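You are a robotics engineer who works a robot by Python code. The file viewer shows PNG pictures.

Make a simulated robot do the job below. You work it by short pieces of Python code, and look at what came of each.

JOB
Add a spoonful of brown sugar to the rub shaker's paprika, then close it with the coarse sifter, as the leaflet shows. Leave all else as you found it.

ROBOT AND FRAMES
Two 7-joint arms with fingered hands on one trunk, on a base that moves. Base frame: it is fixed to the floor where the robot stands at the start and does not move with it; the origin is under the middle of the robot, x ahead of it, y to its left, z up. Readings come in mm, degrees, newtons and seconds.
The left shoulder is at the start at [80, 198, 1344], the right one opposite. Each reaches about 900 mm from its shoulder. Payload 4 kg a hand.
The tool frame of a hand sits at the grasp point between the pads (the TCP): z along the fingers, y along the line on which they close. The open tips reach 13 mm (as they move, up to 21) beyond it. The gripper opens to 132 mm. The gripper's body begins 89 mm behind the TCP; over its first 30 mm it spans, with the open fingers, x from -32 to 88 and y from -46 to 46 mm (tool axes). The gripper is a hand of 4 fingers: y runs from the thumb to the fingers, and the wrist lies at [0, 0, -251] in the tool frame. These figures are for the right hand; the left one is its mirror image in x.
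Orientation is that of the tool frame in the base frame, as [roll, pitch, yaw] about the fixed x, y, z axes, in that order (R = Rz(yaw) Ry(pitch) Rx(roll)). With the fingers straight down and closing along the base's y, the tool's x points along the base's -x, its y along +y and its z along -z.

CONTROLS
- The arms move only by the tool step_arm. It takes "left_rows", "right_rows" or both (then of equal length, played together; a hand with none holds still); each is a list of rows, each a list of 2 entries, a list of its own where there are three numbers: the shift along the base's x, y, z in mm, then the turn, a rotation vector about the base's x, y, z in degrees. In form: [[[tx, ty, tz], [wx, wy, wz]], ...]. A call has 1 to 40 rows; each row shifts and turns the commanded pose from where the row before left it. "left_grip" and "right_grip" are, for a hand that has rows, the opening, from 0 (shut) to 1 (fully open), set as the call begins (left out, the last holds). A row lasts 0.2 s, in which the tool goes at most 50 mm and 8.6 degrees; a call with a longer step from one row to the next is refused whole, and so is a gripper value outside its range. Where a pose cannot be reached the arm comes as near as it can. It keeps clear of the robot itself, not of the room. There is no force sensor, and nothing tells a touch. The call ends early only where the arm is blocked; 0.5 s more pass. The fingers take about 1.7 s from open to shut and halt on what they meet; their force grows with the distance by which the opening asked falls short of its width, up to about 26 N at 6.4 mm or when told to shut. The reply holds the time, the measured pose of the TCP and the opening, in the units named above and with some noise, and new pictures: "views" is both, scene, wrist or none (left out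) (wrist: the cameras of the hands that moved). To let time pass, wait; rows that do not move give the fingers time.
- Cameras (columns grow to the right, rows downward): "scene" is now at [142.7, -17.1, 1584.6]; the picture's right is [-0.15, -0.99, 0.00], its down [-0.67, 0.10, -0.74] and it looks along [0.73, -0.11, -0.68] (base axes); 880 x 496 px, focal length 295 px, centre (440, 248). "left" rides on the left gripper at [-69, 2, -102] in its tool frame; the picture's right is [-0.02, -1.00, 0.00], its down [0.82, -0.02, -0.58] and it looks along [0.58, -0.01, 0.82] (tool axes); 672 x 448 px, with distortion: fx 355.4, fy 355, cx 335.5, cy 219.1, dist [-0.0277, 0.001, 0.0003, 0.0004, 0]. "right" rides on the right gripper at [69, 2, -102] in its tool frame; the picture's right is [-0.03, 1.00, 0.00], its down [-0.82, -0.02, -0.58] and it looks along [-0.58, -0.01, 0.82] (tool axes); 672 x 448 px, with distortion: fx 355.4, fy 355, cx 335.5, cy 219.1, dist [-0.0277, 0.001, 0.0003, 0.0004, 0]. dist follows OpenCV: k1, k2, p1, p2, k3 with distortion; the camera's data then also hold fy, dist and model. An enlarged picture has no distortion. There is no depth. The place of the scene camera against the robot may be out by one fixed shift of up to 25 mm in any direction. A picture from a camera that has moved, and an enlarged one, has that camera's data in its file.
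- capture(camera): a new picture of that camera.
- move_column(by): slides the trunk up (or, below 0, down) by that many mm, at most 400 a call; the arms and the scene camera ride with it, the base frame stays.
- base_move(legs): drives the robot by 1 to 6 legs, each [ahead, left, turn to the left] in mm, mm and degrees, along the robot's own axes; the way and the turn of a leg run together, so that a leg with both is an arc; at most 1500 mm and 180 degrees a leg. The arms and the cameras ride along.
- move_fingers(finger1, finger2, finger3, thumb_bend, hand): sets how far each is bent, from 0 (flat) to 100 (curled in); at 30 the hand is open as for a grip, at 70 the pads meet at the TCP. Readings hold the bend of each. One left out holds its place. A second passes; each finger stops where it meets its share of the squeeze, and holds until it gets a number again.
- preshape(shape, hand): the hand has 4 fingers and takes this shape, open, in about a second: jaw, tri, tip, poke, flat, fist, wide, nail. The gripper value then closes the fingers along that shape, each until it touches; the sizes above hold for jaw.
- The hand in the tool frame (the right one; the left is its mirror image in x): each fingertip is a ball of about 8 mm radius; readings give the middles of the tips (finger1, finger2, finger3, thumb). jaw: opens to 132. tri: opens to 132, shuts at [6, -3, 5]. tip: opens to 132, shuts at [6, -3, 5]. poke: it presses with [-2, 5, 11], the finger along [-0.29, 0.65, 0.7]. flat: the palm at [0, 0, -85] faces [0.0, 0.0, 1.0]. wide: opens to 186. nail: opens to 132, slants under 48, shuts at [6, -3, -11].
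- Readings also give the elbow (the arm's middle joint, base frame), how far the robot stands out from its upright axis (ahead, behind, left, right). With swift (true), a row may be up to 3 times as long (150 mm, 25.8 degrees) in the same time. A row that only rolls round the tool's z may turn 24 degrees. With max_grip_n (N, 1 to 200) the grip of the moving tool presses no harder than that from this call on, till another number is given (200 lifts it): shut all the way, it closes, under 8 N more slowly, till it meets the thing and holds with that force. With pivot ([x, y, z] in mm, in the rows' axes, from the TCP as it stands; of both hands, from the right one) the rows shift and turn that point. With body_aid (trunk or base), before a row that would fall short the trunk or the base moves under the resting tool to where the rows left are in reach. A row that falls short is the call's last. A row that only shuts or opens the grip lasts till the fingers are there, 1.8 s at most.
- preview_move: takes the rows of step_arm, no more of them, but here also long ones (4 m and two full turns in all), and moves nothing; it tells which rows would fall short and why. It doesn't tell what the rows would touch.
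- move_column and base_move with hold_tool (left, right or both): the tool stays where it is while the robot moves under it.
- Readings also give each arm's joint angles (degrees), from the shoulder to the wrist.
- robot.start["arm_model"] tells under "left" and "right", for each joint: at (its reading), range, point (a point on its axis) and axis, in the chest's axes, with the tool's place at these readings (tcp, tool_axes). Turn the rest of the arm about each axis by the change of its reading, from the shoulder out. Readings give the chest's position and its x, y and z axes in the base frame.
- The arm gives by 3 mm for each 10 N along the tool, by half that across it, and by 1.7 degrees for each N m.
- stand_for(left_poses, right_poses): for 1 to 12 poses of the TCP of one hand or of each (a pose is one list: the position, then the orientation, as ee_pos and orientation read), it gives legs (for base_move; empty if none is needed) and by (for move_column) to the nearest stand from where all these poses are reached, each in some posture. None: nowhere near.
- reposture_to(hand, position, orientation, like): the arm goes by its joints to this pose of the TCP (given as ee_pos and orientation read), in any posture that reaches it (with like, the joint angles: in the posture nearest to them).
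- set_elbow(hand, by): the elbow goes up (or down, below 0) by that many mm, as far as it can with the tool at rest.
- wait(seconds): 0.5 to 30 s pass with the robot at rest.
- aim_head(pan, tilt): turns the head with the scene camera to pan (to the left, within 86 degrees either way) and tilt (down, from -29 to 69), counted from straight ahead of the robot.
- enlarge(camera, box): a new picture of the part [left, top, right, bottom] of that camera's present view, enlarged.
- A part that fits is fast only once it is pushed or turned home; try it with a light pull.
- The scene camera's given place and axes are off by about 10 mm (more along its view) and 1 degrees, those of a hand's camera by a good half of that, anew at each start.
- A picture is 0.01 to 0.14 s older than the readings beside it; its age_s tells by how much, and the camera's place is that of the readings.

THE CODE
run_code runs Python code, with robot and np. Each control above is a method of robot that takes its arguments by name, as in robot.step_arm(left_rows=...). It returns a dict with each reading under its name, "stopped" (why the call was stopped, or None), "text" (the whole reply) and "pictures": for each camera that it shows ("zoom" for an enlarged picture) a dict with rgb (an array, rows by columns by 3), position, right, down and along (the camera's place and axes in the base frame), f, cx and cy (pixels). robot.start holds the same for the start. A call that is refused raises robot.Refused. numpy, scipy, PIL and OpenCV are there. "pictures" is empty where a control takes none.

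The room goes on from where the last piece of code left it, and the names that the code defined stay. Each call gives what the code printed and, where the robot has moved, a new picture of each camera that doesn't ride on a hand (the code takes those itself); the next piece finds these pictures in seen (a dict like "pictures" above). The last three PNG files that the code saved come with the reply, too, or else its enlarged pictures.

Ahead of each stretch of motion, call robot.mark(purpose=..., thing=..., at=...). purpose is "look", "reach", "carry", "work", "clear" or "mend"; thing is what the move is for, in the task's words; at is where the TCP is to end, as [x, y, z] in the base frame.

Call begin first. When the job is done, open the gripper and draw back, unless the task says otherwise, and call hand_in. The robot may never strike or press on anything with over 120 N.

Request:
begin()

```text
The code runs in /workdir/runs/start0.
t: 0.0
left_ee_pos: [350.5, 168.8, 1002.0]
left_orientation: [180.0, 0.0, 180.0]
left_gripper_width: 131.6
left_shape: jaw
left_bend: [30.0, 30.0, 30.0, 30.0]
left_fingertips: [[-17.5, 73.2, 5.3], [18.3, 74.2, 4.6], [18.3, -74.1, 4.3], [-18.6, -74.1, 4.7]]
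left_joint angles: [-5.9, -59.4, 95.1, 82.1, 107.1, 162.6, -157.1]
left_elbow: [63.6, 198.5, 1143.5]
right_ee_pos: [368.3, -123.6, 1002.3]
right_orientation: [180.0, -0.1, -179.9]
right_gripper_width: 132.0
right_shape: jaw
right_bend: [30.0, 30.0, 30.0, 30.0]
right_fingertips: [[17.8, 74.3, 4.7], [-17.7, 74.0, 5.6], [-18.0, -73.6, 5.1], [18.3, -74.1, 4.7]]
right_joint angles: [-14.3, -51.4, 94.7, 74.7, 105.9, 163.9, 30.2]
right_elbow: [90.5, -195.4, 1142.3]
trunk travel left (down, up): [-754.0, 86.0]
robot x, y, heading: [-0.6, -1.9, 0.2]
stands out: [444.0, 275.0, 275.0, 296.0]
chest position: [1.3, 0.3, 1344.4]
chest axes: [[1.0, 0.0, -0.0008], [0.0, 1.0, -0.0001], [0.0008, 0.0001, 1.0]]
head pan, tilt: [-8.8, 42.6]
at 0 s; pictures: scene
```

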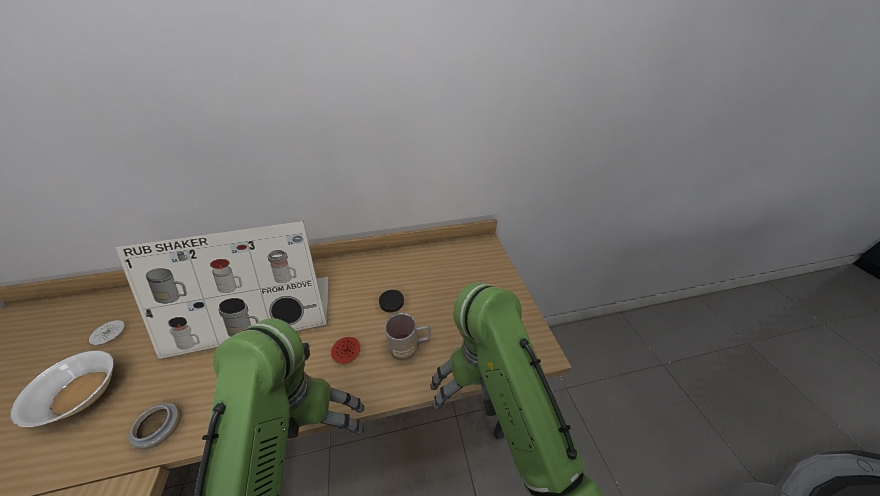

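```python
from PIL import Image
import cv2
def save(p,name):
    Image.fromarray(p['rgb']).save(name)
r=robot.enlarge(camera='scene',box=[110,215,340,365])
print(r['text'])
save(r['pictures']['zoom'],'a.png')
r=robot.enlarge(camera='scene',box=[310,275,460,375]);save(r['pictures']['zoom'],'b.png')
r=robot.enlarge(camera='scene',box=[0,300,220,470]);save(r['pictures']['zoom'],'c.png')
print({k:v for k,v in r['pictures']['zoom'].items() if k!='rgb'}, r['pictures']['zoom']['rgb'].shape)
print(robot.start['arm_model'])
```

```text
3.31 times; it has an f, cx and cy of its own
{'position': array([ 142.7,  -17.1, 1584.6]), 'right': array([-1.528e-01, -9.883e-01,  2.000e-04]), 'down': array([-0.6691,  0.1033, -0.736 ]), 'along': array([ 0.7273, -0.1126, -0.677 ]), 'f': 859.9, 'cx': 1283.8, 'cy': -151.7, 'age_s': 0.039} (496, 880, 3)
{'left': {'at': [-5.87, -59.41, 95.11, 82.07, 107.05, 162.57, -157.13], 'range': [[-107.0, 107.0], [-66.0, 124.0], [-26.0, 95.0], [2.0, 147.0], [-164.0, 164.0], [-164.0, 164.0], [-172.0, 172.0]], 'point': [[78.8, 197.4, 100.3], [78.9, 197.4, 0.2], [-64.8, 212.2, -85.4], [61.9, 199.2, -200.6], [164.5, 188.7, -186.9], [347.0, 169.9, -90.1], [347.1, 169.9, -160.1]], 'axis': [[-0.0008, -0.0001, 1.0], [-0.1023, -0.9948, -0.0001], [-0.1023, -0.9948, -0.0001], [-0.1023, -0.9948, -0.0001], [-0.8797, 0.0905, -0.4667], [-0.7984, 0.3373, 0.4987], [-0.0017, 0.0002, 1.0]], 'slides': [False, False, False, False, False, False, False], 'tcp': [347.4, 169.8, -341.4], 'tool_axes': [[-1.0, 0.0008, -0.0017], [0.0008, 1.0, -0.0002], [0.0017, -0.0002, -1.0]]}, 'right': {'at': [-14.34, -51.35, 94.69, 74.74, 105.86, 163.87, 30.2], 'range': [[-107.0, 107.0], [-66.0, 124.0], [-26.0, 95.0], [2.0, 147.0], [-164.0, 164.0], [-164.0, 164.0], [-172.0, 172.0]], 'point': [[78.8, -197.6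, 100.2], [78.9, -197.6, 0.2], [-48.1, -230.1, -104.8], [89.0, -195.0, -202.1], [188.9, -169.5, -187.9], [366.2, -124.2, -90.1], [366.3, -124.1, -160.1]], 'axis': [[0.0008, 0.0001, -1.0], [0.2477, -0.9688, 0.0001], [0.2477, -0.9688, 0.0001], [0.2477, -0.9688, 0.0001], [0.8544, 0.2186, 0.4713], [0.7491, 0.4358, -0.4989], [0.0012, 0.0008, -1.0]], 'slides': [False, False, False, False, False, False, False], 'tcp': [366.5, -123.9, -341.4], 'tool_axes': [[-1.0, 0.0003, -0.0012], [0.0003, 1.0, 0.0008], [0.0012, 0.0008, -1.0]]}}
at 0 s; pictures: a.png, b.png, c.png
```

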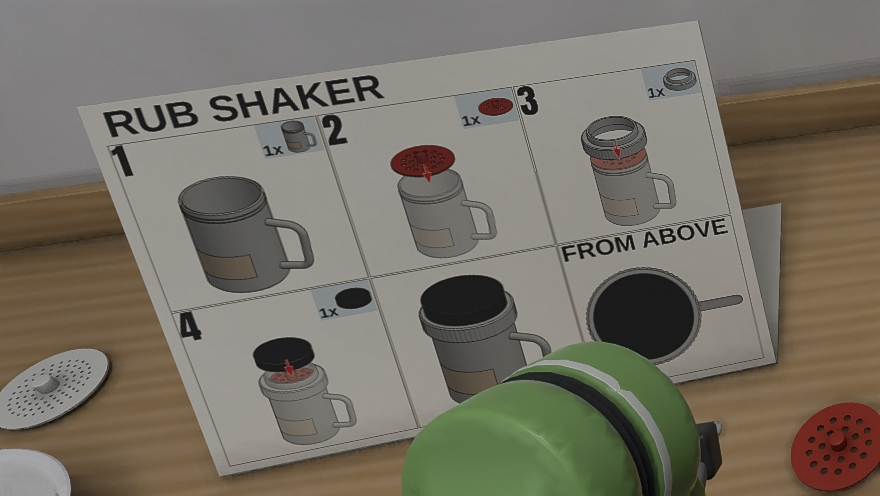

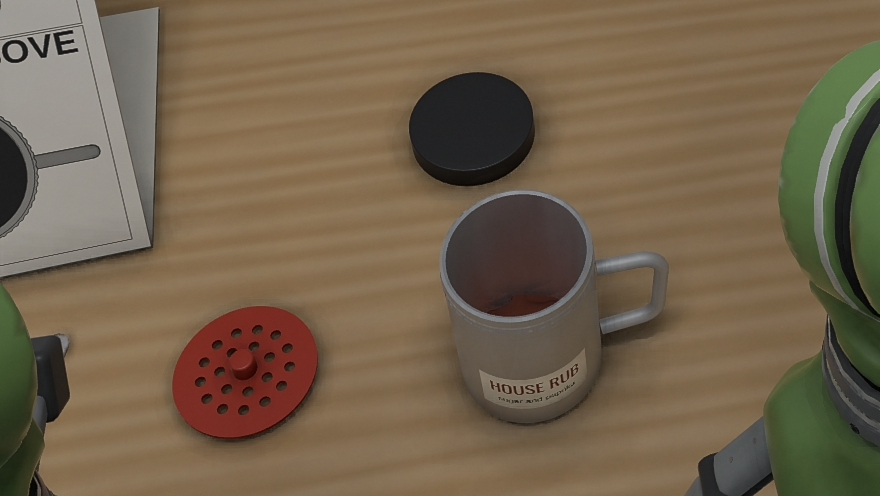

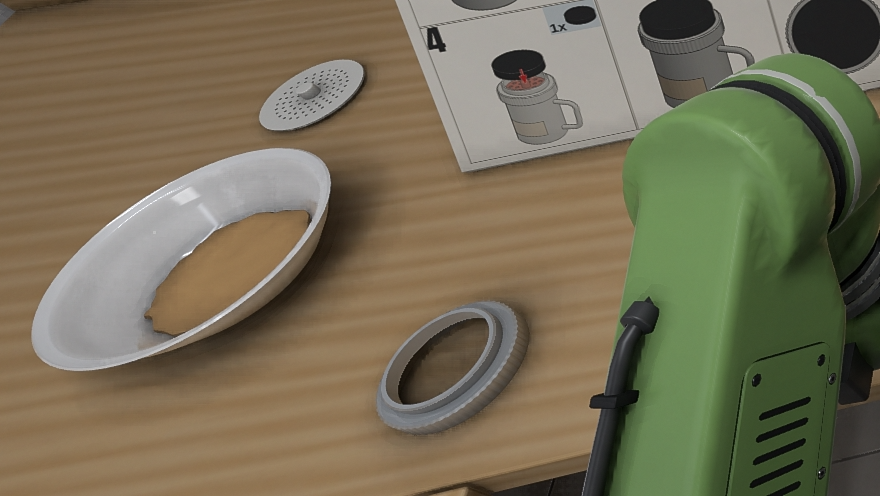

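```python
P={}
for c in ['left','right']:
    r=robot.capture(camera=c); P[c]=r['pictures'][c]; save(P[c],c+'.png')
    print({k:v for k,v in P[c].items() if k!='rgb'})
r=robot.enlarge(camera='scene',box=[190,225,330,310]);save(r['pictures']['zoom'],'b.png')
S0=robot.start['pictures']['scene']
print({k:v for k,v in S0.items() if k!='rgb'})
```

```text
{'position': array([ 417.4,  170.2, 1103.2]), 'right': array([ 0.0235, -0.9997,  0.    ]), 'down': array([-0.8165, -0.0193,  0.5769]), 'along': array([-0.5768, -0.0136, -0.8168]), 'f': 355.4, 'cx': 335.5, 'cy': 219.1, 'fy': 355.0, 'dist': array([-0.0277,  0.001 ,  0.0003,  0.0004,  0.    ]), 'model': 'radial', 'age_s': 0.048}
{'position': array([ 298.7, -122.1, 1103. ]), 'right': array([ 2.450e-02,  9.997e-01, -7.000e-04]), 'down': array([ 0.817 , -0.0197,  0.5763]), 'along': array([ 0.5761, -0.0146, -0.8172]), 'f': 355.4, 'cx': 335.5, 'cy': 219.1, 'fy': 355.0, 'dist': array([-0.0277,  0.001 ,  0.0003,  0.0004,  0.    ]), 'model': 'radial', 'age_s': 0.046}
{'position': array([ 142.7,  -17.1, 1584.6]), 'right': array([-1.528e-01, -9.883e-01,  2.000e-04]), 'down': array([-0.6691,  0.1033, -0.736 ]), 'along': array([ 0.7273, -0.1126, -0.677 ]), 'f': 294.7, 'cx': 440.0, 'cy': 248.0, 'age_s': 0.039}
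at 0 s; pictures: left.png, right.png, b.png
```

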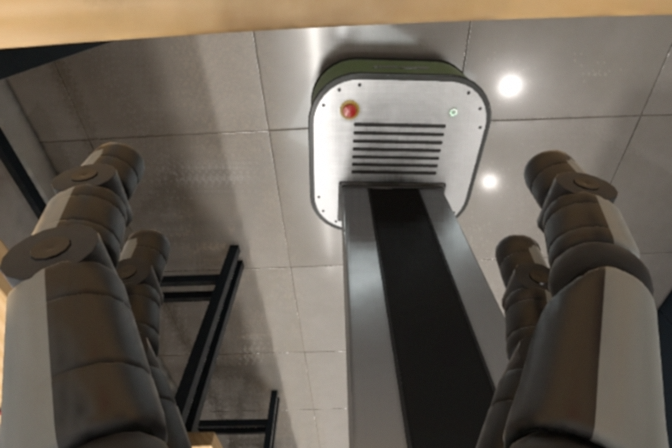

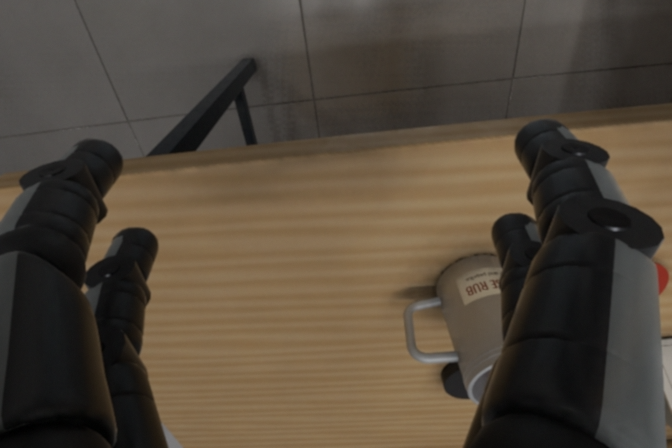

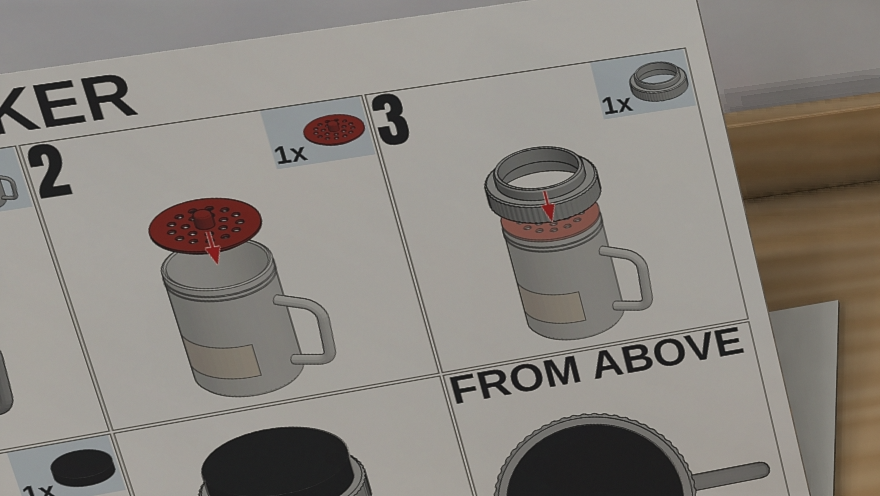

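```python
Z0={}
for n,b in dict(shaker=[360,285,450,370],red=[320,325,375,372],ring=[115,395,195,455],bowl=[0,340,130,435],mid=[270,310,350,400]).items():
    Z0[n]=robot.enlarge(camera='scene',box=b)['pictures']['zoom']
robot.mark(purpose='look',thing='spoon and sugar bowl',at=[350,169,1002])
r=robot.aim_head(pan=30,tilt=48)
S1=r['pictures']['scene']
print(r['text'])
print({k:v for k,v in S1.items() if k!='rgb'})
save(Z0['mid'],'a.png')
```

```text
t: 1.4
left_ee_pos: [350.2, 168.8, 1002.1]
left_orientation: [180.0, 0.0, 180.0]
left_gripper_width: 131.6
left_shape: jaw
left_bend: [30.0, 30.0, 30.0, 30.0]
left_fingertips: [[-17.5, 73.2, 5.3], [18.3, 74.2, 4.6], [18.3, -74.1, 4.3], [-18.6, -74.1, 4.7]]
left_joint angles: [-5.9, -59.5, 95.3, 82.0, 107.0, 162.6, -157.2]
left_elbow: [63.6, 198.5, 1143.5]
right_ee_pos: [368.1, -123.7, 1002.5]
right_orientation: [180.0, -0.2, -179.9]
right_gripper_width: 132.0
right_shape: jaw
right_bend: [30.0, 30.0, 30.0, 30.0]
right_fingertips: [[17.8, 74.3, 4.7], [-17.7, 74.0, 5.6], [-18.0, -73.6, 5.1], [18.3, -74.1, 4.7]]
right_joint angles: [-14.3, -51.4, 94.8, 74.7, 105.8, 163.9, 30.2]
right_elbow: [90.5, -195.4, 1142.3]
trunk travel left (down, up): [-754.0, 86.0]
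robot x, y, heading: [-0.6, -1.9, 0.2]
stands out: [444.0, 275.0, 275.0, 296.0]
chest position: [1.3, 0.3, 1344.4]
chest axes: [[1.0, 0.0, -0.0008], [0.0, 1.0, -0.0001], [0.0008, 0.0001, 1.0]]
head pan, tilt: [30.0, 48.1]
{'position': array([ 122.8,   52.8, 1574.1]), 'right': array([ 4.995e-01, -8.663e-01, -4.000e-04]), 'down': array([-0.645 , -0.3716, -0.6678]), 'along': array([ 0.5784,  0.3338, -0.7444]), 'f': 294.7, 'cx': 440.0, 'cy': 248.0, 'age_s': 0.028}
at 1 s; pictures: scene, a.png
```

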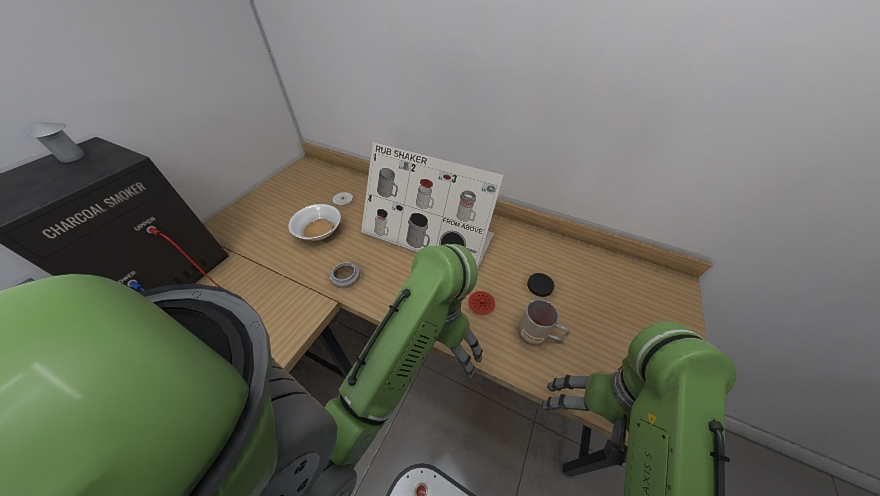

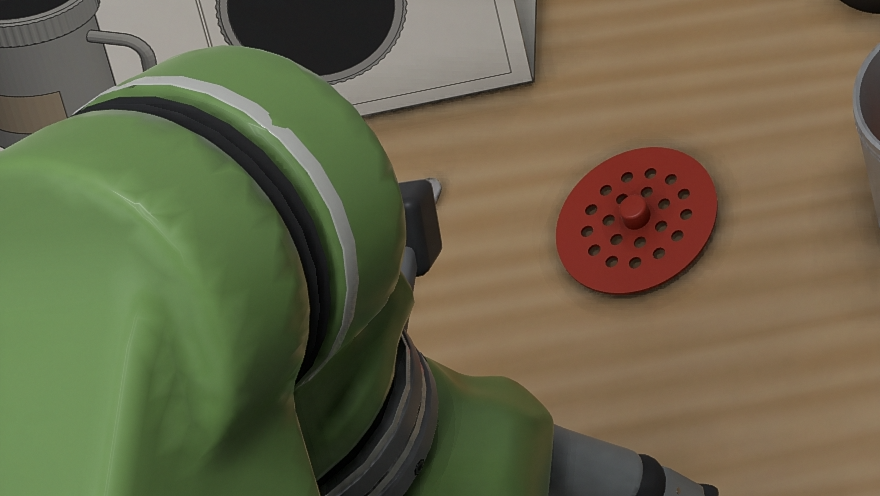

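```python
def ray(p,u,v):
    if 'dist' in p and p.get('dist') is not None:
        K=np.array([[p['f'],0,p['cx']],[0,p.get('fy',p['f']),p['cy']],[0,0,1]])
        x,y=cv2.undistortPoints(np.array([[[u,v]]],float),K,np.array(p['dist']))[0,0]
    else:
        x=(u-p['cx'])/p['f'];y=(v-p['cy'])/p['f']
    d=x*np.array(p['right'])+y*np.array(p['down'])+np.array(p['along'])
    return np.array(p['position'],float),d/np.linalg.norm(d)
def onz(p,u,v,z):
    o,d=ray(p,u,v); return o+d*(z-o[2])/d[2]
def tri(*obs):
    A=np.zeros((3,3));b=np.zeros(3);R=[]
    for p,u,v in obs:
        o,d=ray(p,u,v);M=np.eye(3)-np.outer(d,d);A+=M;b+=M@o;R.append((o,M))
    X=np.linalg.solve(A,b)
    return X,[round(float(np.linalg.norm(M@(X-o))),1) for o,M in R]
def proj(p,X):
    X=np.atleast_2d(X)-np.array(p['position'])
    x=X@p['right']/(X@p['along']);y=X@p['down']/(X@p['along'])
    if 'dist' in p and p.get('dist') is not None:
        k1,k2,p1,p2,k3=p['dist'];r2=x*x+y*y;s=1+k1*r2+k2*r2*r2
        x,y=x*s+2*p1*x*y+p2*(r2+2*x*x),y*s+p1*(r2+2*y*y)+2*p2*x*y
    return np.stack([x*p['f']+p['cx'],y*p.get('fy',p['f'])+p['cy']],-1)
def zoom(cam,box,name=None):
    p=robot.enlarge(camera=cam,box=[int(b) for b in box])['pictures']['zoom']
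    if name: save(p,name)
    return p
Z1={}
Z1['shaker']=zoom('scene',[460,265,590,350],'a.png')
Z1['bowl']=zoom('scene',[275,185,390,295],'b.png')
save(Z0['shaker'],'c.png')
```

```text
at 1 s; pictures: a.png, b.png, c.png
```

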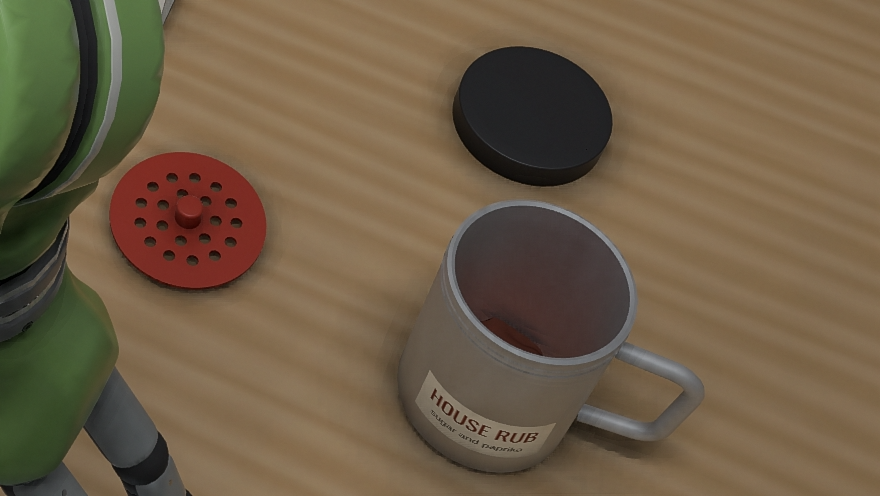

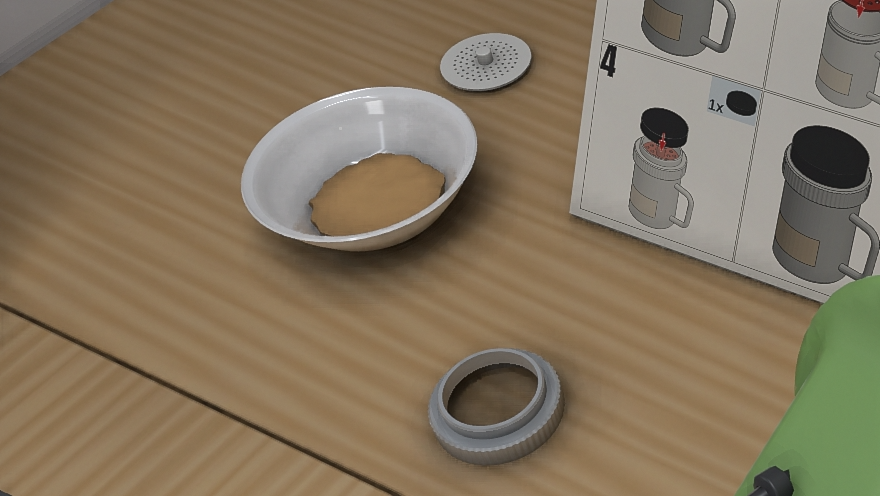

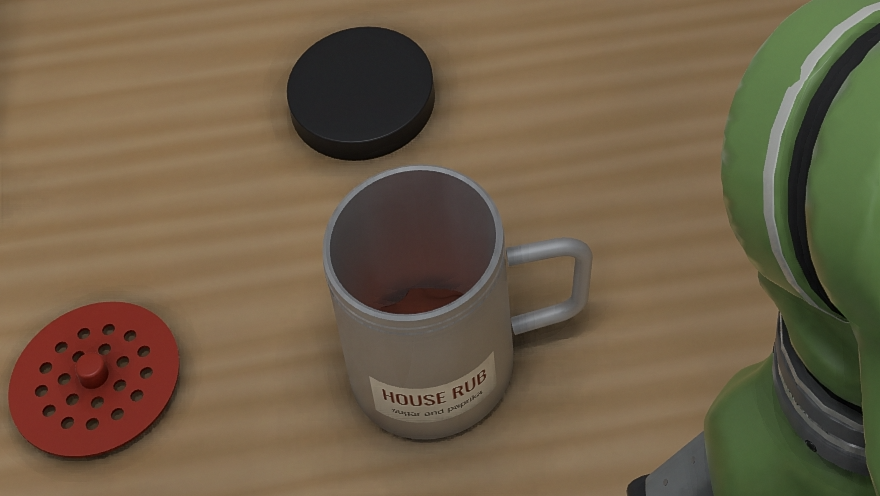

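```python
ZR=zoom('right',[395,240,555,410],'a.png')
save(Z0['ring'],'b.png');save(Z0['bowl'],'c.png')
```

```text
at 1 s; pictures: a.png, b.png, c.png
```

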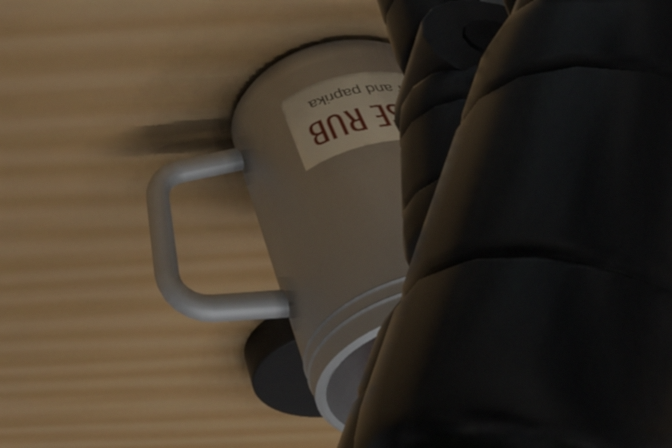

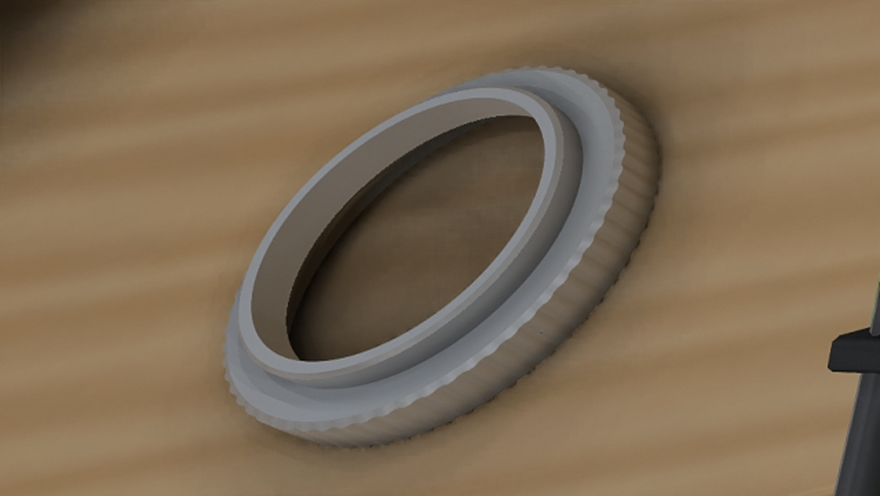

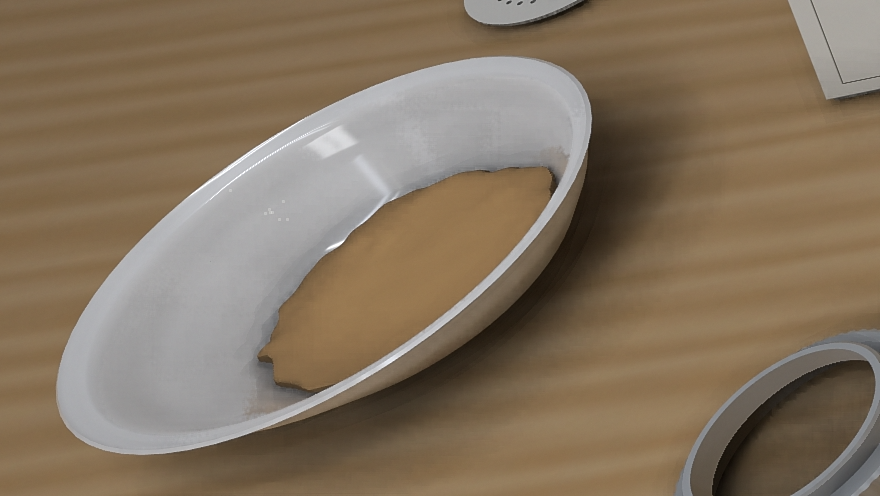

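```python
# label top right corner, bottom right
print(tri((Z0['shaker'],495,352),(Z1['shaker'],553,424),(ZR,306,169)))
print(tri((Z0['shaker'],495,352),(ZR,306,169)))
print(tri((Z0['shaker'],495,352),(Z1['shaker'],553,424)))
print(tri((Z0['shaker'],493,388),(Z1['shaker'],538,454),(ZR,281,103)))
print('handle top',tri((Z0['shaker'],508,256),(Z1['shaker'],622,351),(ZR,290,304)))
print('handle bottom',tri((Z0['shaker'],513,325),(Z1['shaker'],580,414),(ZR,243,160)))
print('knob',tri((Z0['shaker'],91,364),(Z1['shaker'],188,205)))
for z in (820,830,840,850):
  print(z,'red',onz(Z0['shaker'],94,379,z),onz(Z1['shaker'],188,220,z))
  print('  ring',onz(Z1['bowl'],497,410,z),'bowl',onz(Z1['bowl'],370,200,z),'cap',onz(Z1['shaker'],533,120,z))
  print('  edge',onz(P['right'],300,142,z),onz(P['left'],330,27,z),onz(S0,400,412,z),onz(S1,500,381,z))
```

```text
(array([531.36200462, -12.72065074, 894.51266712]), [1.4, 7.5, 7.3])
(array([534.75408738, -14.28552744, 895.61663868]), [3.7, 3.7])
(array([552.36132765, -12.08786741, 852.48221166]), [3.4, 3.4])
(array([532.54230104, -11.97959751, 862.94318688]), [3.0, 6.2, 7.3])
handle top (array([554.79611647, -23.75740079, 929.98031707]), [2.7, 6.5, 6.5])
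handle bottom (array([557.87185954, -23.00810716, 867.56361706]), [2.8, 7.2, 6.9])
knob (array([597.64590995, 181.61658625, 814.52960916]), [3.1, 3.1])
820 red [589.77337091 179.28605609 820.        ] [582.65805113 176.05233101 820.        ]
  ring [455.75525553 591.98522682 820.        ] bowl [564.03342369 825.07475401 820.        ] cap [729.29472975  43.49719679 820.        ]
  edge [ 417.56425099 -155.24038694  820.        ] [384.50004806 173.36783101 820.        ] [407.05447256  38.50958663 820.        ] [403.28384714  45.38676655 820.        ]
830 red [583.92621723 176.71757511 830.        ] [576.55994676 174.41790147 830.        ]
  ring [451.33998891 584.8351774  830.        ] bowl [558.18229753 814.83374149 830.        ] cap [721.25209973  43.62055979 830.        ]
  edge [ 413.36410078 -154.06934853  830.        ] [385.66176953 173.25597257 830.        ] [403.59705074  37.78228364 830.        ] [399.56439551  45.48507226 830.        ]
840 red [578.07906354 174.14909412 840.        ] [570.46184238 172.78347194 840.        ]
  ring [446.9247223  577.68512798 840.        ] bowl [552.33117137 804.59272897 840.        ] cap [713.20946971  43.74392278 840.        ]
  edge [ 409.16395057 -152.89831012  840.        ] [386.823491   173.14411413 840.        ] [400.13962892  37.05498065 840.        ] [395.84494388  45.58337797 840.        ]
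850 red [572.23190985 171.58061314 850.        ] [564.363738   171.14904241 850.        ]
  ring [442.50945568 570.53507856 850.        ] bowl [546.48004521 794.35171645 850.        ] cap [705.16683969  43.86728577 850.        ]
  edge [ 404.96380036 -151.72727171  850.        ] [387.98521246 173.03225569 850.        ] [396.68220709  36.32767766 850.        ] [392.12549226  45.68168367 850.        ]
at 1 s; pictures: none, as the robot has not moved
```

```python
from scipy.spatial.transform import Rotation as Rot
def Rm(rpy): return Rot.from_euler('xyz',rpy,degrees=True).as_matrix()
def tips(r,h):
    return np.array(r[h+'_ee_pos'])+np.array(r[h+'_fingertips'])@Rm(r[h+'_orientation']).T
print(r.keys())
R1=r
for z in (850,):
    print('side table',onz(S1,339,303,z),onz(S1,280,372,z),onz(S1,229,252,z))
    print('smoker',onz(S1,229,252,z),onz(S1,190,283,z))
    print('leaflet',onz(S1,362,233,z),onz(S0,158,358,z),onz(S0,327,325,z), tri((S1,374,143),(S0,116,247)),tri((S1,503,174),(S0,303,222)))
    print('spoon tip',onz(Z0['mid'],437,188,z))
from PIL import ImageDraw
def overlay(p,pts,name,rad=None,col=(255,255,0)):
    im=Image.fromarray(p['rgb']).copy();d=ImageDraw.Draw(im)
    for X in pts:
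        u,v=proj(p,X)[0]
        rr=3 if rad is None else rad*p['f']/np.linalg.norm(np.array(X)-p['position'])
        d.ellipse([u-rr,v-rr,u+rr,v+rr],outline=col)
    im.save(name)
Z1['rt']=zoom('scene',[520,360,630,425]);overlay(Z1['rt'],tips(r,'right'),'a.png',8)
Z1['lt']=zoom('scene',[420,320,530,385]);overlay(Z1['lt'],tips(r,'left'),'b.png',8)
overlay(P['right'],tips(r,'right'),'c.png',8)
```

```text
dict_keys(['stopped', 'text', 't', 'left_ee_pos', 'left_orientation', 'left_gripper_width', 'left_shape', 'left_bend', 'left_fingertips', 'left_joint angles', 'left_elbow', 'right_ee_pos', 'right_orientation', 'right_gripper_width', 'right_shape', 'right_bend', 'right_fingertips', 'right_joint angles', 'right_elbow', 'trunk travel left (down, up)', 'robot x, y, heading', 'stands out', 'chest position', 'chest axes', 'head pan, tilt', 'pictures'])
side table [361.83528268 520.60332876 850.        ] [148.096414   510.34002738 850.        ] [326.62704926 965.17348758 850.        ]
smoker [326.62704926 965.17348758 850.        ] [191.44909637 953.83747386 850.        ]
leaflet [611.12854958 646.10727706 850.        ] [624.06692193 655.57483226 850.        ] [659.03159169 230.76753571 850.        ] (array([ 773.44321882,  668.51151   , 1105.68153767]), [3.9, 3.9]) (array([ 840.92726513,  257.91696704, 1085.60174226]), [0.4, 0.4])
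spoon tip [604.69582122 270.30122947 850.        ]
at 1 s; pictures: a.png, b.png, c.png
```

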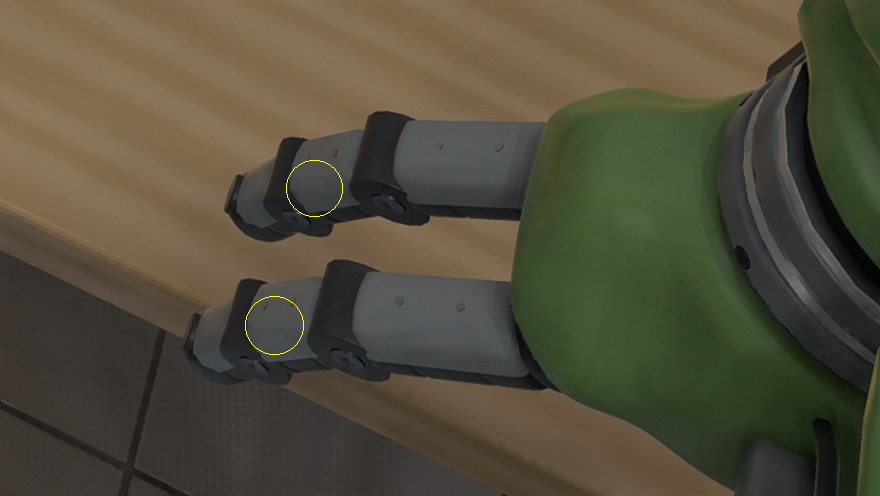

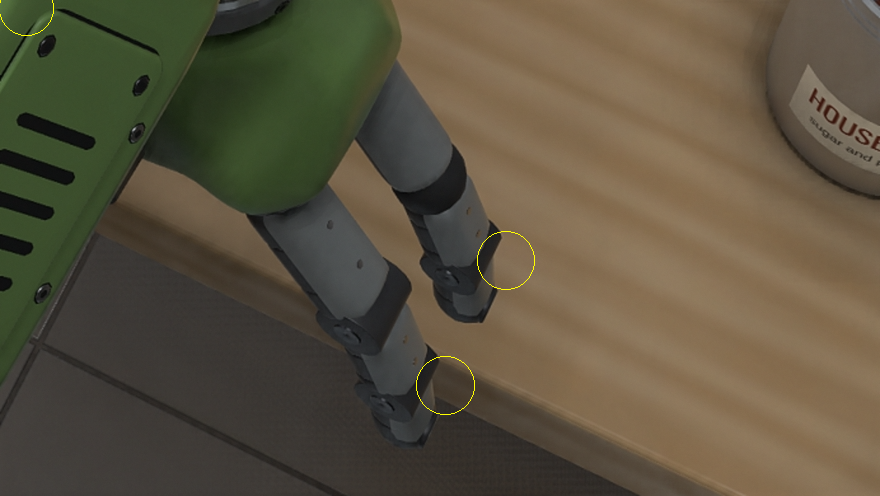

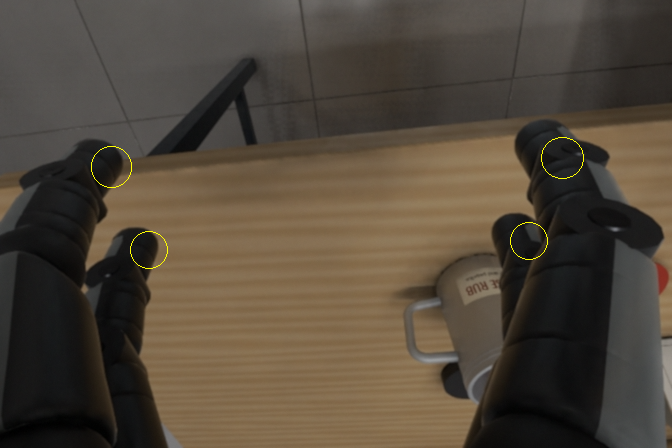

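```python
robot.mark(purpose='reach',thing='spoon',at=[350,319,1002])
r=robot.base_move(legs=[[0,150,0]])
print(r['text'])
R2=r;S2=r['pictures']['scene']
print({k:v for k,v in S2.items() if k!='rgb'})
```

```text
t: 3.4
left_ee_pos: [348.9, 322.0, 1002.1]
left_orientation: [-179.9, 0.0, -179.9]
left_gripper_width: 131.6
left_shape: jaw
left_bend: [30.0, 30.0, 30.0, 30.0]
left_fingertips: [[-17.5, 73.2, 5.3], [18.3, 74.2, 4.6], [18.3, -74.1, 4.3], [-18.6, -74.1, 4.7]]
left_joint angles: [-5.8, -59.5, 95.2, 82.0, 107.0, 162.6, -157.2]
left_elbow: [62.1, 348.0, 1143.3]
right_ee_pos: [368.3, 30.7, 1002.8]
right_orientation: [-179.9, -0.1, -179.9]
right_gripper_width: 132.0
right_shape: jaw
right_bend: [30.0, 30.0, 30.0, 30.0]
right_fingertips: [[17.8, 74.3, 4.7], [-17.7, 74.0, 5.6], [-18.0, -73.6, 5.1], [18.3, -74.1, 4.7]]
right_joint angles: [-14.4, -51.4, 94.8, 74.7, 105.8, 163.9, 30.2]
right_elbow: [87.0, -46.4, 1143.2]
trunk travel left (down, up): [-754.0, 86.0]
robot x, y, heading: [-1.7, 151.3, 0.3]
stands out: [444.0, 275.0, 275.0, 294.0]
chest position: [1.7, 151.4, 1343.8]
chest axes: [[1.0, 0.0032, -0.0008], [-0.0032, 1.0, -0.0019], [0.0008, 0.0019, 1.0]]
head pan, tilt: [30.0, 48.1]
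{'position': array([ 122.4,  205.6, 1574. ]), 'right': array([ 0.5025, -0.8646,  0.0013]), 'down': array([-0.6437, -0.375 , -0.6671]), 'along': array([ 0.5773,  0.3344, -0.745 ]), 'f': 294.7, 'cx': 440.0, 'cy': 248.0, 'age_s': 0.05}
at 3 s; pictures: scene
```

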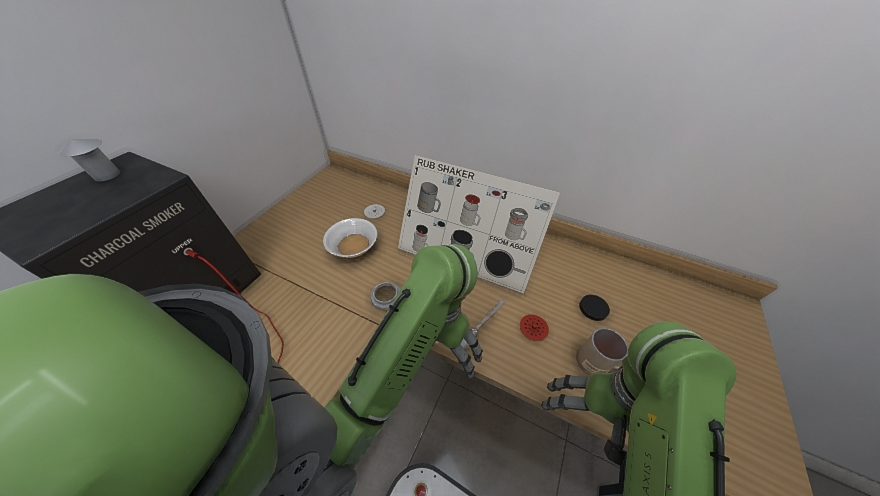

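```python
Z2={}
Z2['spoon']=zoom('scene',[440,290,560,360],'a.png')
Z2['shaker']=zoom('scene',[510,285,660,385],'b.png')
Z2['bowl']=zoom('scene',[310,195,430,315],'c.png')
Z2['rt']=zoom('scene',[520,360,630,425]);Z2['lt']=zoom('scene',[420,320,530,385])
Z2['bowl2']=zoom('scene',[310,205,400,270]);Z2['ring']=zoom('scene',[355,272,420,320])
P2={c:robot.capture(camera=c)['pictures'][c] for c in ['left','right']}
```

```text
at 3 s; pictures: a.png, b.png, c.png
```

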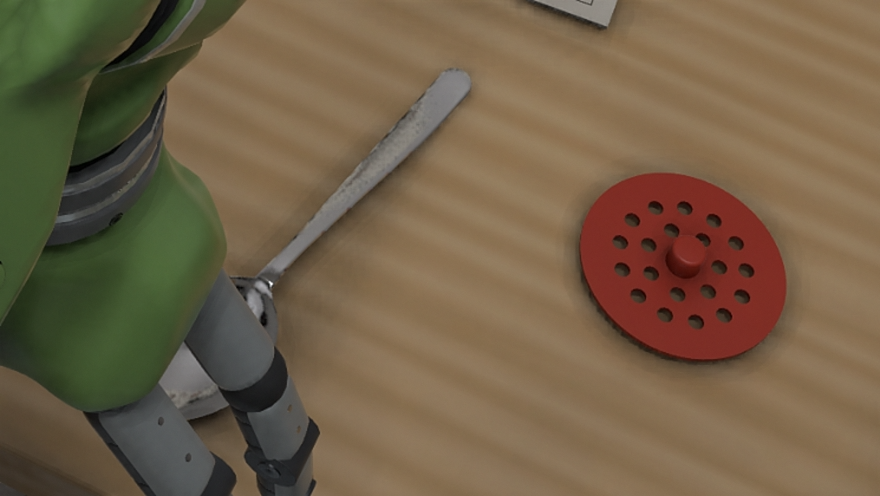

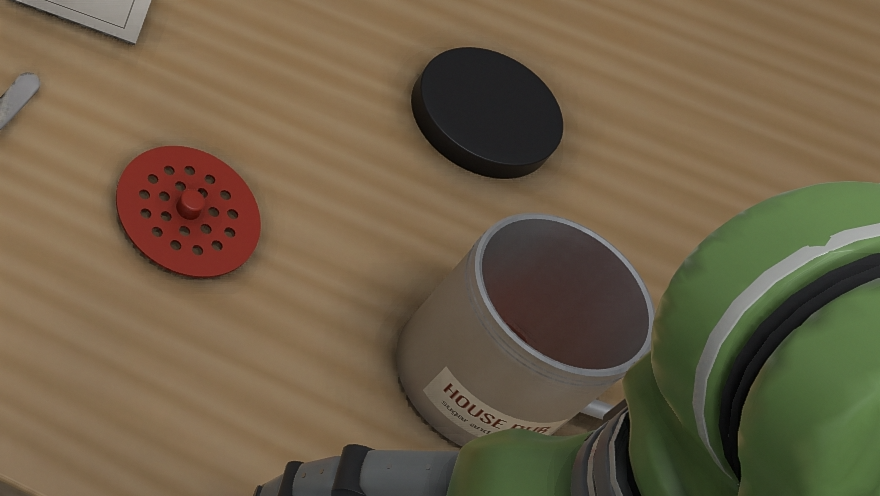

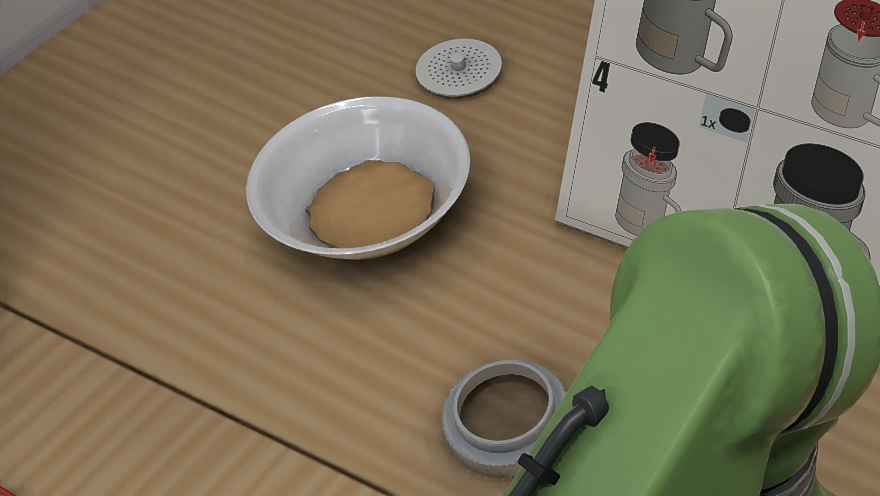

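```python
save(P2['left'],'a.png');save(P2['right'],'b.png');save(Z2['bowl2'],'c.png')
```

```text
at 3 s; pictures: a.png, b.png, c.png
```

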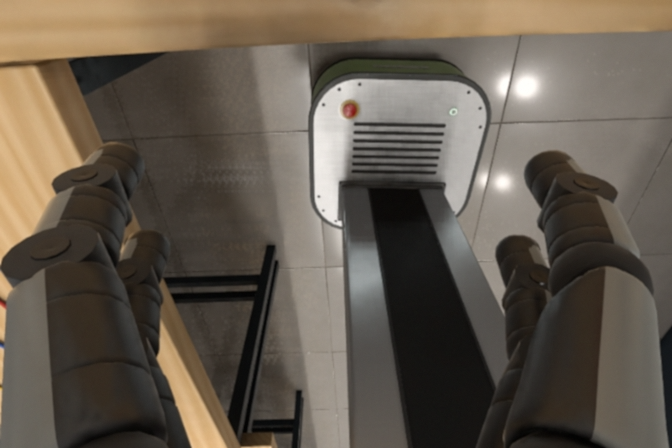

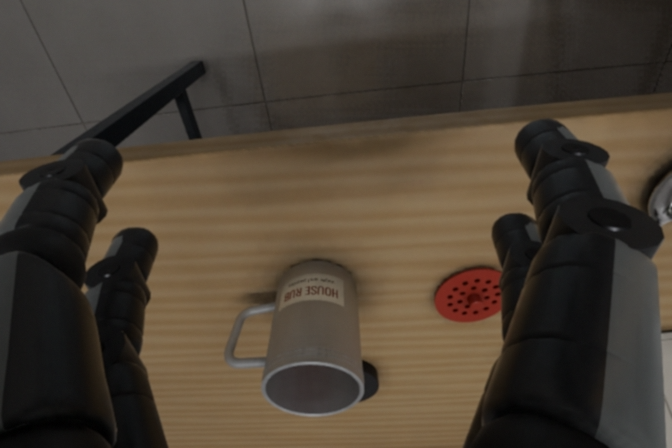

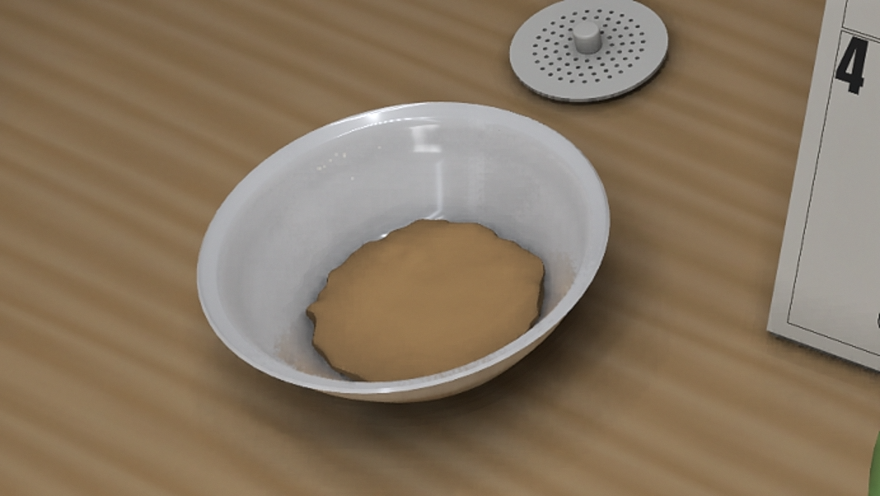

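```python
ZR2={}
ZR2['shaker']=zoom('right',[195,245,435,425],'a.png')
ZR2['red']=zoom('right',[415,255,535,335],'b.png')
Z2['red']=zoom('scene',[495,303,575,353],'c.png')
```

```text
at 3 s; pictures: a.png, b.png, c.png
```

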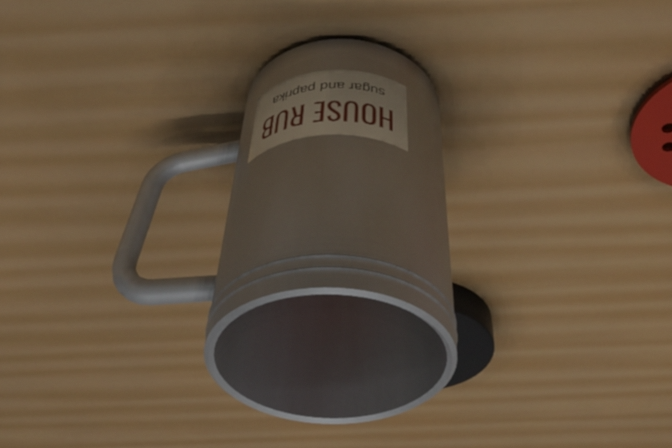

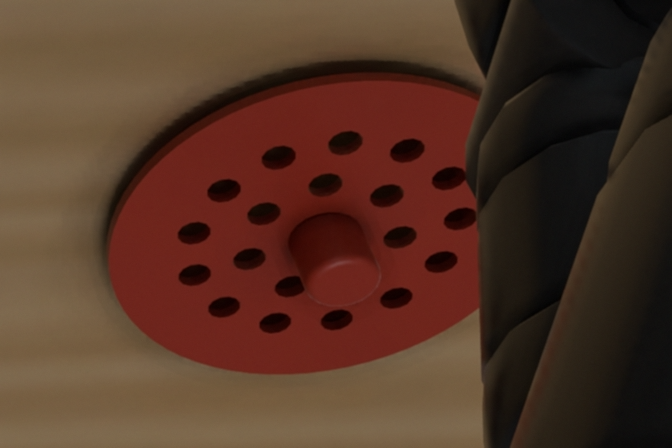

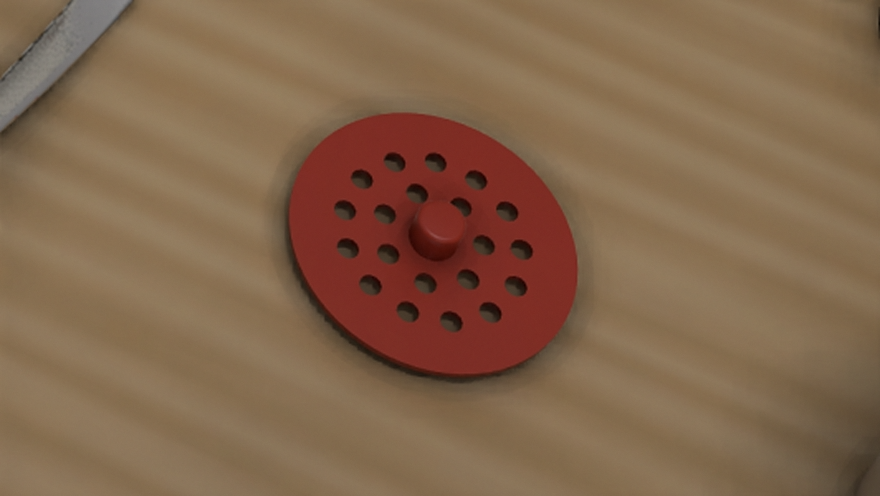

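```python
TZ={}
for h in ['left','right']:
    TZ[h+'A']=zoom(h,[0,120,240,280]);TZ[h+'B']=zoom(h,[432,110,672,270])
    ims=[]
    for k in 'AB':
        overlay(TZ[h+k],tips(R2,h),'t.png',8)
        a=np.array(Image.open('t.png')).astype(float)
        ims.append((255*(a/255)**0.6).astype(np.uint8))
    Image.fromarray(np.hstack(ims)).save(h+'.png')
import os;os.remove('t.png')
for k in TZ: print(k,proj(TZ[k],tips(R2,k[:-1])).round(1).tolist())
```

```text
leftA [[323.0, 97.3], [399.5, 332.5], [1437.2, 354.0], [1536.6, 119.3]]
leftB [[-868.6, 124.7], [-791.9, 360.5], [248.3, 382.0], [347.8, 146.7]]
rightA [[1566.6, 106.6], [1471.1, 332.8], [442.2, 355.8], [342.4, 129.3]]
rightB [[378.0, 134.0], [282.2, 360.7], [-749.2, 383.8], [-849.3, 156.8]]
at 3 s; pictures: left.png, right.png
```

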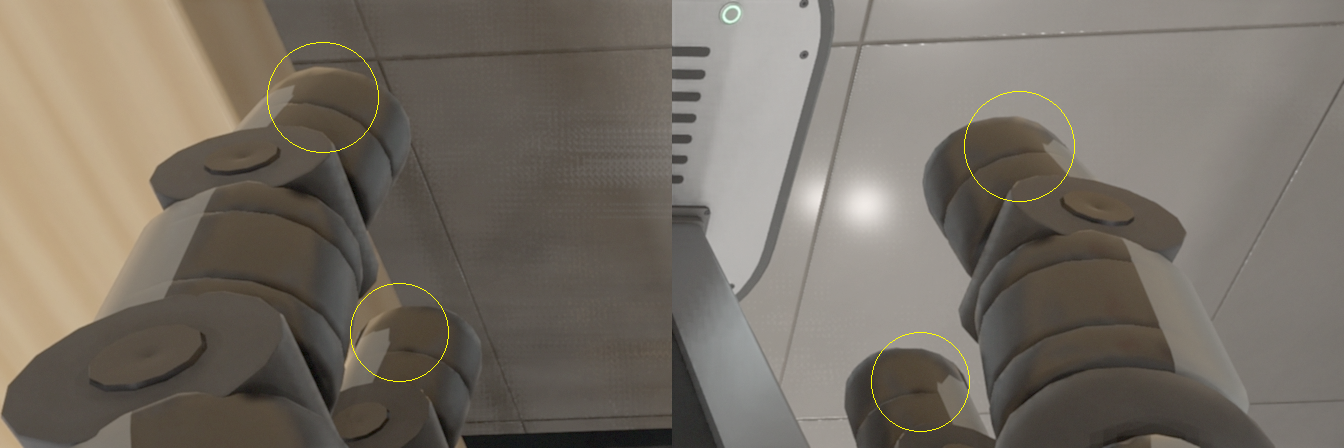

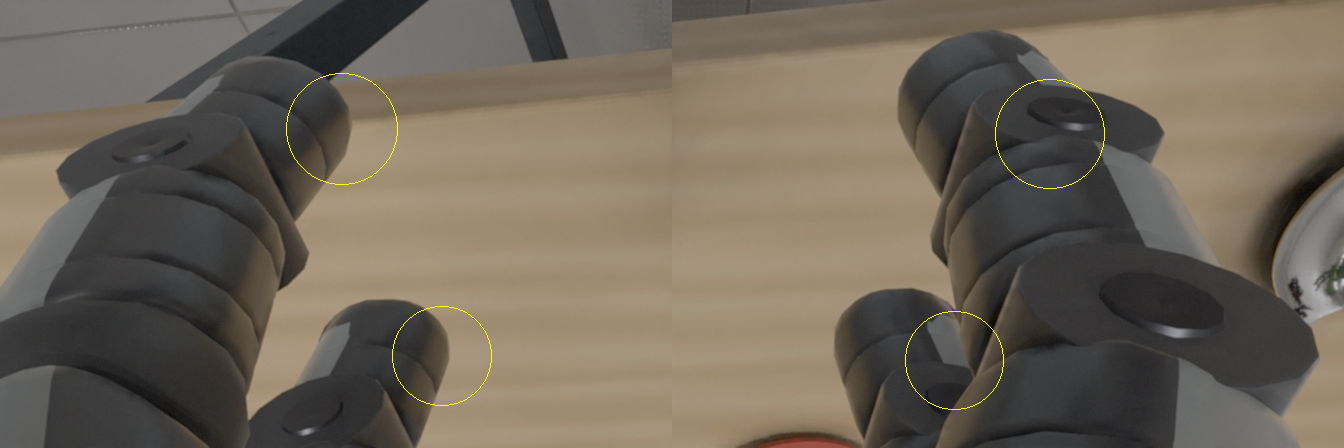

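```python
from scipy.optimize import least_squares
from scipy import ndimage as ndi
CAL=dict(scene=np.zeros(9),left=np.zeros(6),right=np.zeros(6))
def corr(p,cam,c=None):
    c=CAL[cam] if c is None else c
    R=np.stack([p['right'],p['down'],p['along']],1).astype(float)
    U,_,Vt=np.linalg.svd(R);R=U@Vt
    q=dict(p);pos=np.array(p['position'],float)+R@c[3:6]
    if len(c)>6: pos=pos+c[6:9]
    R=R@Rot.from_rotvec(c[:3],degrees=True).as_matrix()
    q.update(position=pos,right=R[:,0],down=R[:,1],along=R[:,2]);return q
def tag(d,cam):
    for p in (d.values() if 'rgb' not in d else [d]): p['cam']=cam
for d in (Z0,Z1,Z2,S0,S1,S2): tag(d,'scene')
for d in (ZR,ZR2,P['right'],P2['right'],TZ['rightA'],TZ['rightB']): tag(d,'right')
for d in (P['left'],P2['left'],TZ['leftA'],TZ['leftB']): tag(d,'left')
def C(p): return corr(p,p['cam'])
_z=zoom
def zoom(cam,box,name=None):
    p=_z(cam,box,name);p['cam']=cam;return p
def cap(cam,name=None):
    p=robot.capture(camera=cam)['pictures'][cam];p['cam']=cam
    if name: save(p,name)
    return p
def rays(p,uv):
    uv=np.array(uv,float).reshape(-1,2)
    if p.get('dist') is not None:
        K=np.array([[p['f'],0,p['cx']],[0,p.get('fy',p['f']),p['cy']],[0,0,1]])
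        xy=cv2.undistortPoints(uv[:,None],K,np.array(p['dist']))[:,0]
    else: xy=(uv-[p['cx'],p['cy']])/p['f']
    d=xy[:,:1]*p['right']+xy[:,1:]*p['down']+p['along']
    return np.array(p['position']),d/np.linalg.norm(d,axis=1,keepdims=True)
def refine(p,pts,w=4,sign=0,n=90,chan=None,arc=None,thr=1.0):
    # pts: rough points on an ellipse -> subpixel edge points
    (cx,cy),(a,b),ang=cv2.fitEllipse(np.array(pts,np.float32));ang=np.radians(ang)
    g=p['rgb'].astype(float);g=g.mean(2) if chan is None else g@np.array(chan)
    g=ndi.gaussian_filter(g,1.0);out=[]
    Rr=np.array([[np.cos(ang),-np.sin(ang)],[np.sin(ang),np.cos(ang)]])
    for t in np.linspace(0,2*np.pi,n,endpoint=False):
        q=Rr@[a/2*np.cos(t),b/2*np.sin(t)]+[cx,cy];nn=Rr@[b*np.cos(t),a*np.sin(t)];nn/=np.linalg.norm(nn)
        if arc is not None and not arc(*q): continue
        s=np.arange(-w,w+.01,.25);xy=q+s[:,None]*nn
        if xy.min()<1 or xy[:,0].max()>g.shape[1]-2 or xy[:,1].max()>g.shape[0]-2: continue
        v=np.gradient(ndi.map_coordinates(g,[xy[:,1],xy[:,0]],order=3,prefilter=False),s)
        v=np.abs(v) if sign==0 else sign*v
        i=v.argmax()
        if 0<i<len(s)-1 and v[i]>thr: out.append(xy[i])
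    return np.array(out)
def showpts(items,name):
    ims=[]
    for p,pts in items:
        im=Image.fromarray(p['rgb']).copy();d=ImageDraw.Draw(im)
        for u,v in pts: d.ellipse([u-1,v-1,u+1,v+1],fill=(0,255,0))
        c=Image.new('RGB',(880,496));c.paste(im);ims.append(np.array(c))
    if len(ims)%2 and len(ims)>1: ims.append(np.zeros_like(ims[0]))
    Image.fromarray(ims[0] if len(ims)==1 else np.vstack([np.hstack(ims[i:i+2]) for i in range(0,len(ims),2)])).save(name)
# inner edge of rim
rim=[(Z0['shaker'],refine(Z0['shaker'],[(420,170),(330,248),(400,313),(497,235),(360,192),(470,290),(475,187),(350,295)],sign=1)),
(Z1['shaker'],refine(Z1['shaker'],[(525,206),(455,262),(560,358),(630,300),(475,220),(490,333),(595,237),(610,344)],sign=1)),
(Z2['shaker'],refine(Z2['shaker'],[(540,220),(482,268),(590,369),(649,322),(500,230),(520,338),(610,252),(632,357)],sign=1)),
(ZR2['shaker'],refine(ZR2['shaker'],[(330,294),(215,355),(330,417),(448,355),(250,311),(410,310),(250,399),(410,400)],sign=1))]
showpts(rim,'a.png')
rc=[1,-1,0]
red=[(Z0['shaker'],refine(Z0['shaker'],[(110,302),(9,392),(78,456),(179,365),(45,325),(150,428),(160,318),(28,438)],sign=-1,chan=rc)),
(Z1['shaker'],refine(Z1['shaker'],[(180,152),(110,214),(195,288),(266,227),(135,166),(243,274),(240,175),(135,265)],sign=-1,chan=rc)),
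(Z2['red'],refine(Z2['red'],[(405,113),(290,215),(460,374),(577,272),(330,135),(540,350),(520,165),(345,322)],sign=-1,chan=rc)),
(ZR2['red'],refine(ZR2['red'],[(375,80),(109,265),(280,374),(200,130),(150,340),(440,335),(460,92),(130,205)],sign=-1,chan=rc,w=6,arc=lambda u,v:u<465 and v>240))]
showpts(red,'b.png')
```

```text
at 3 s; pictures: a.png, b.png
```

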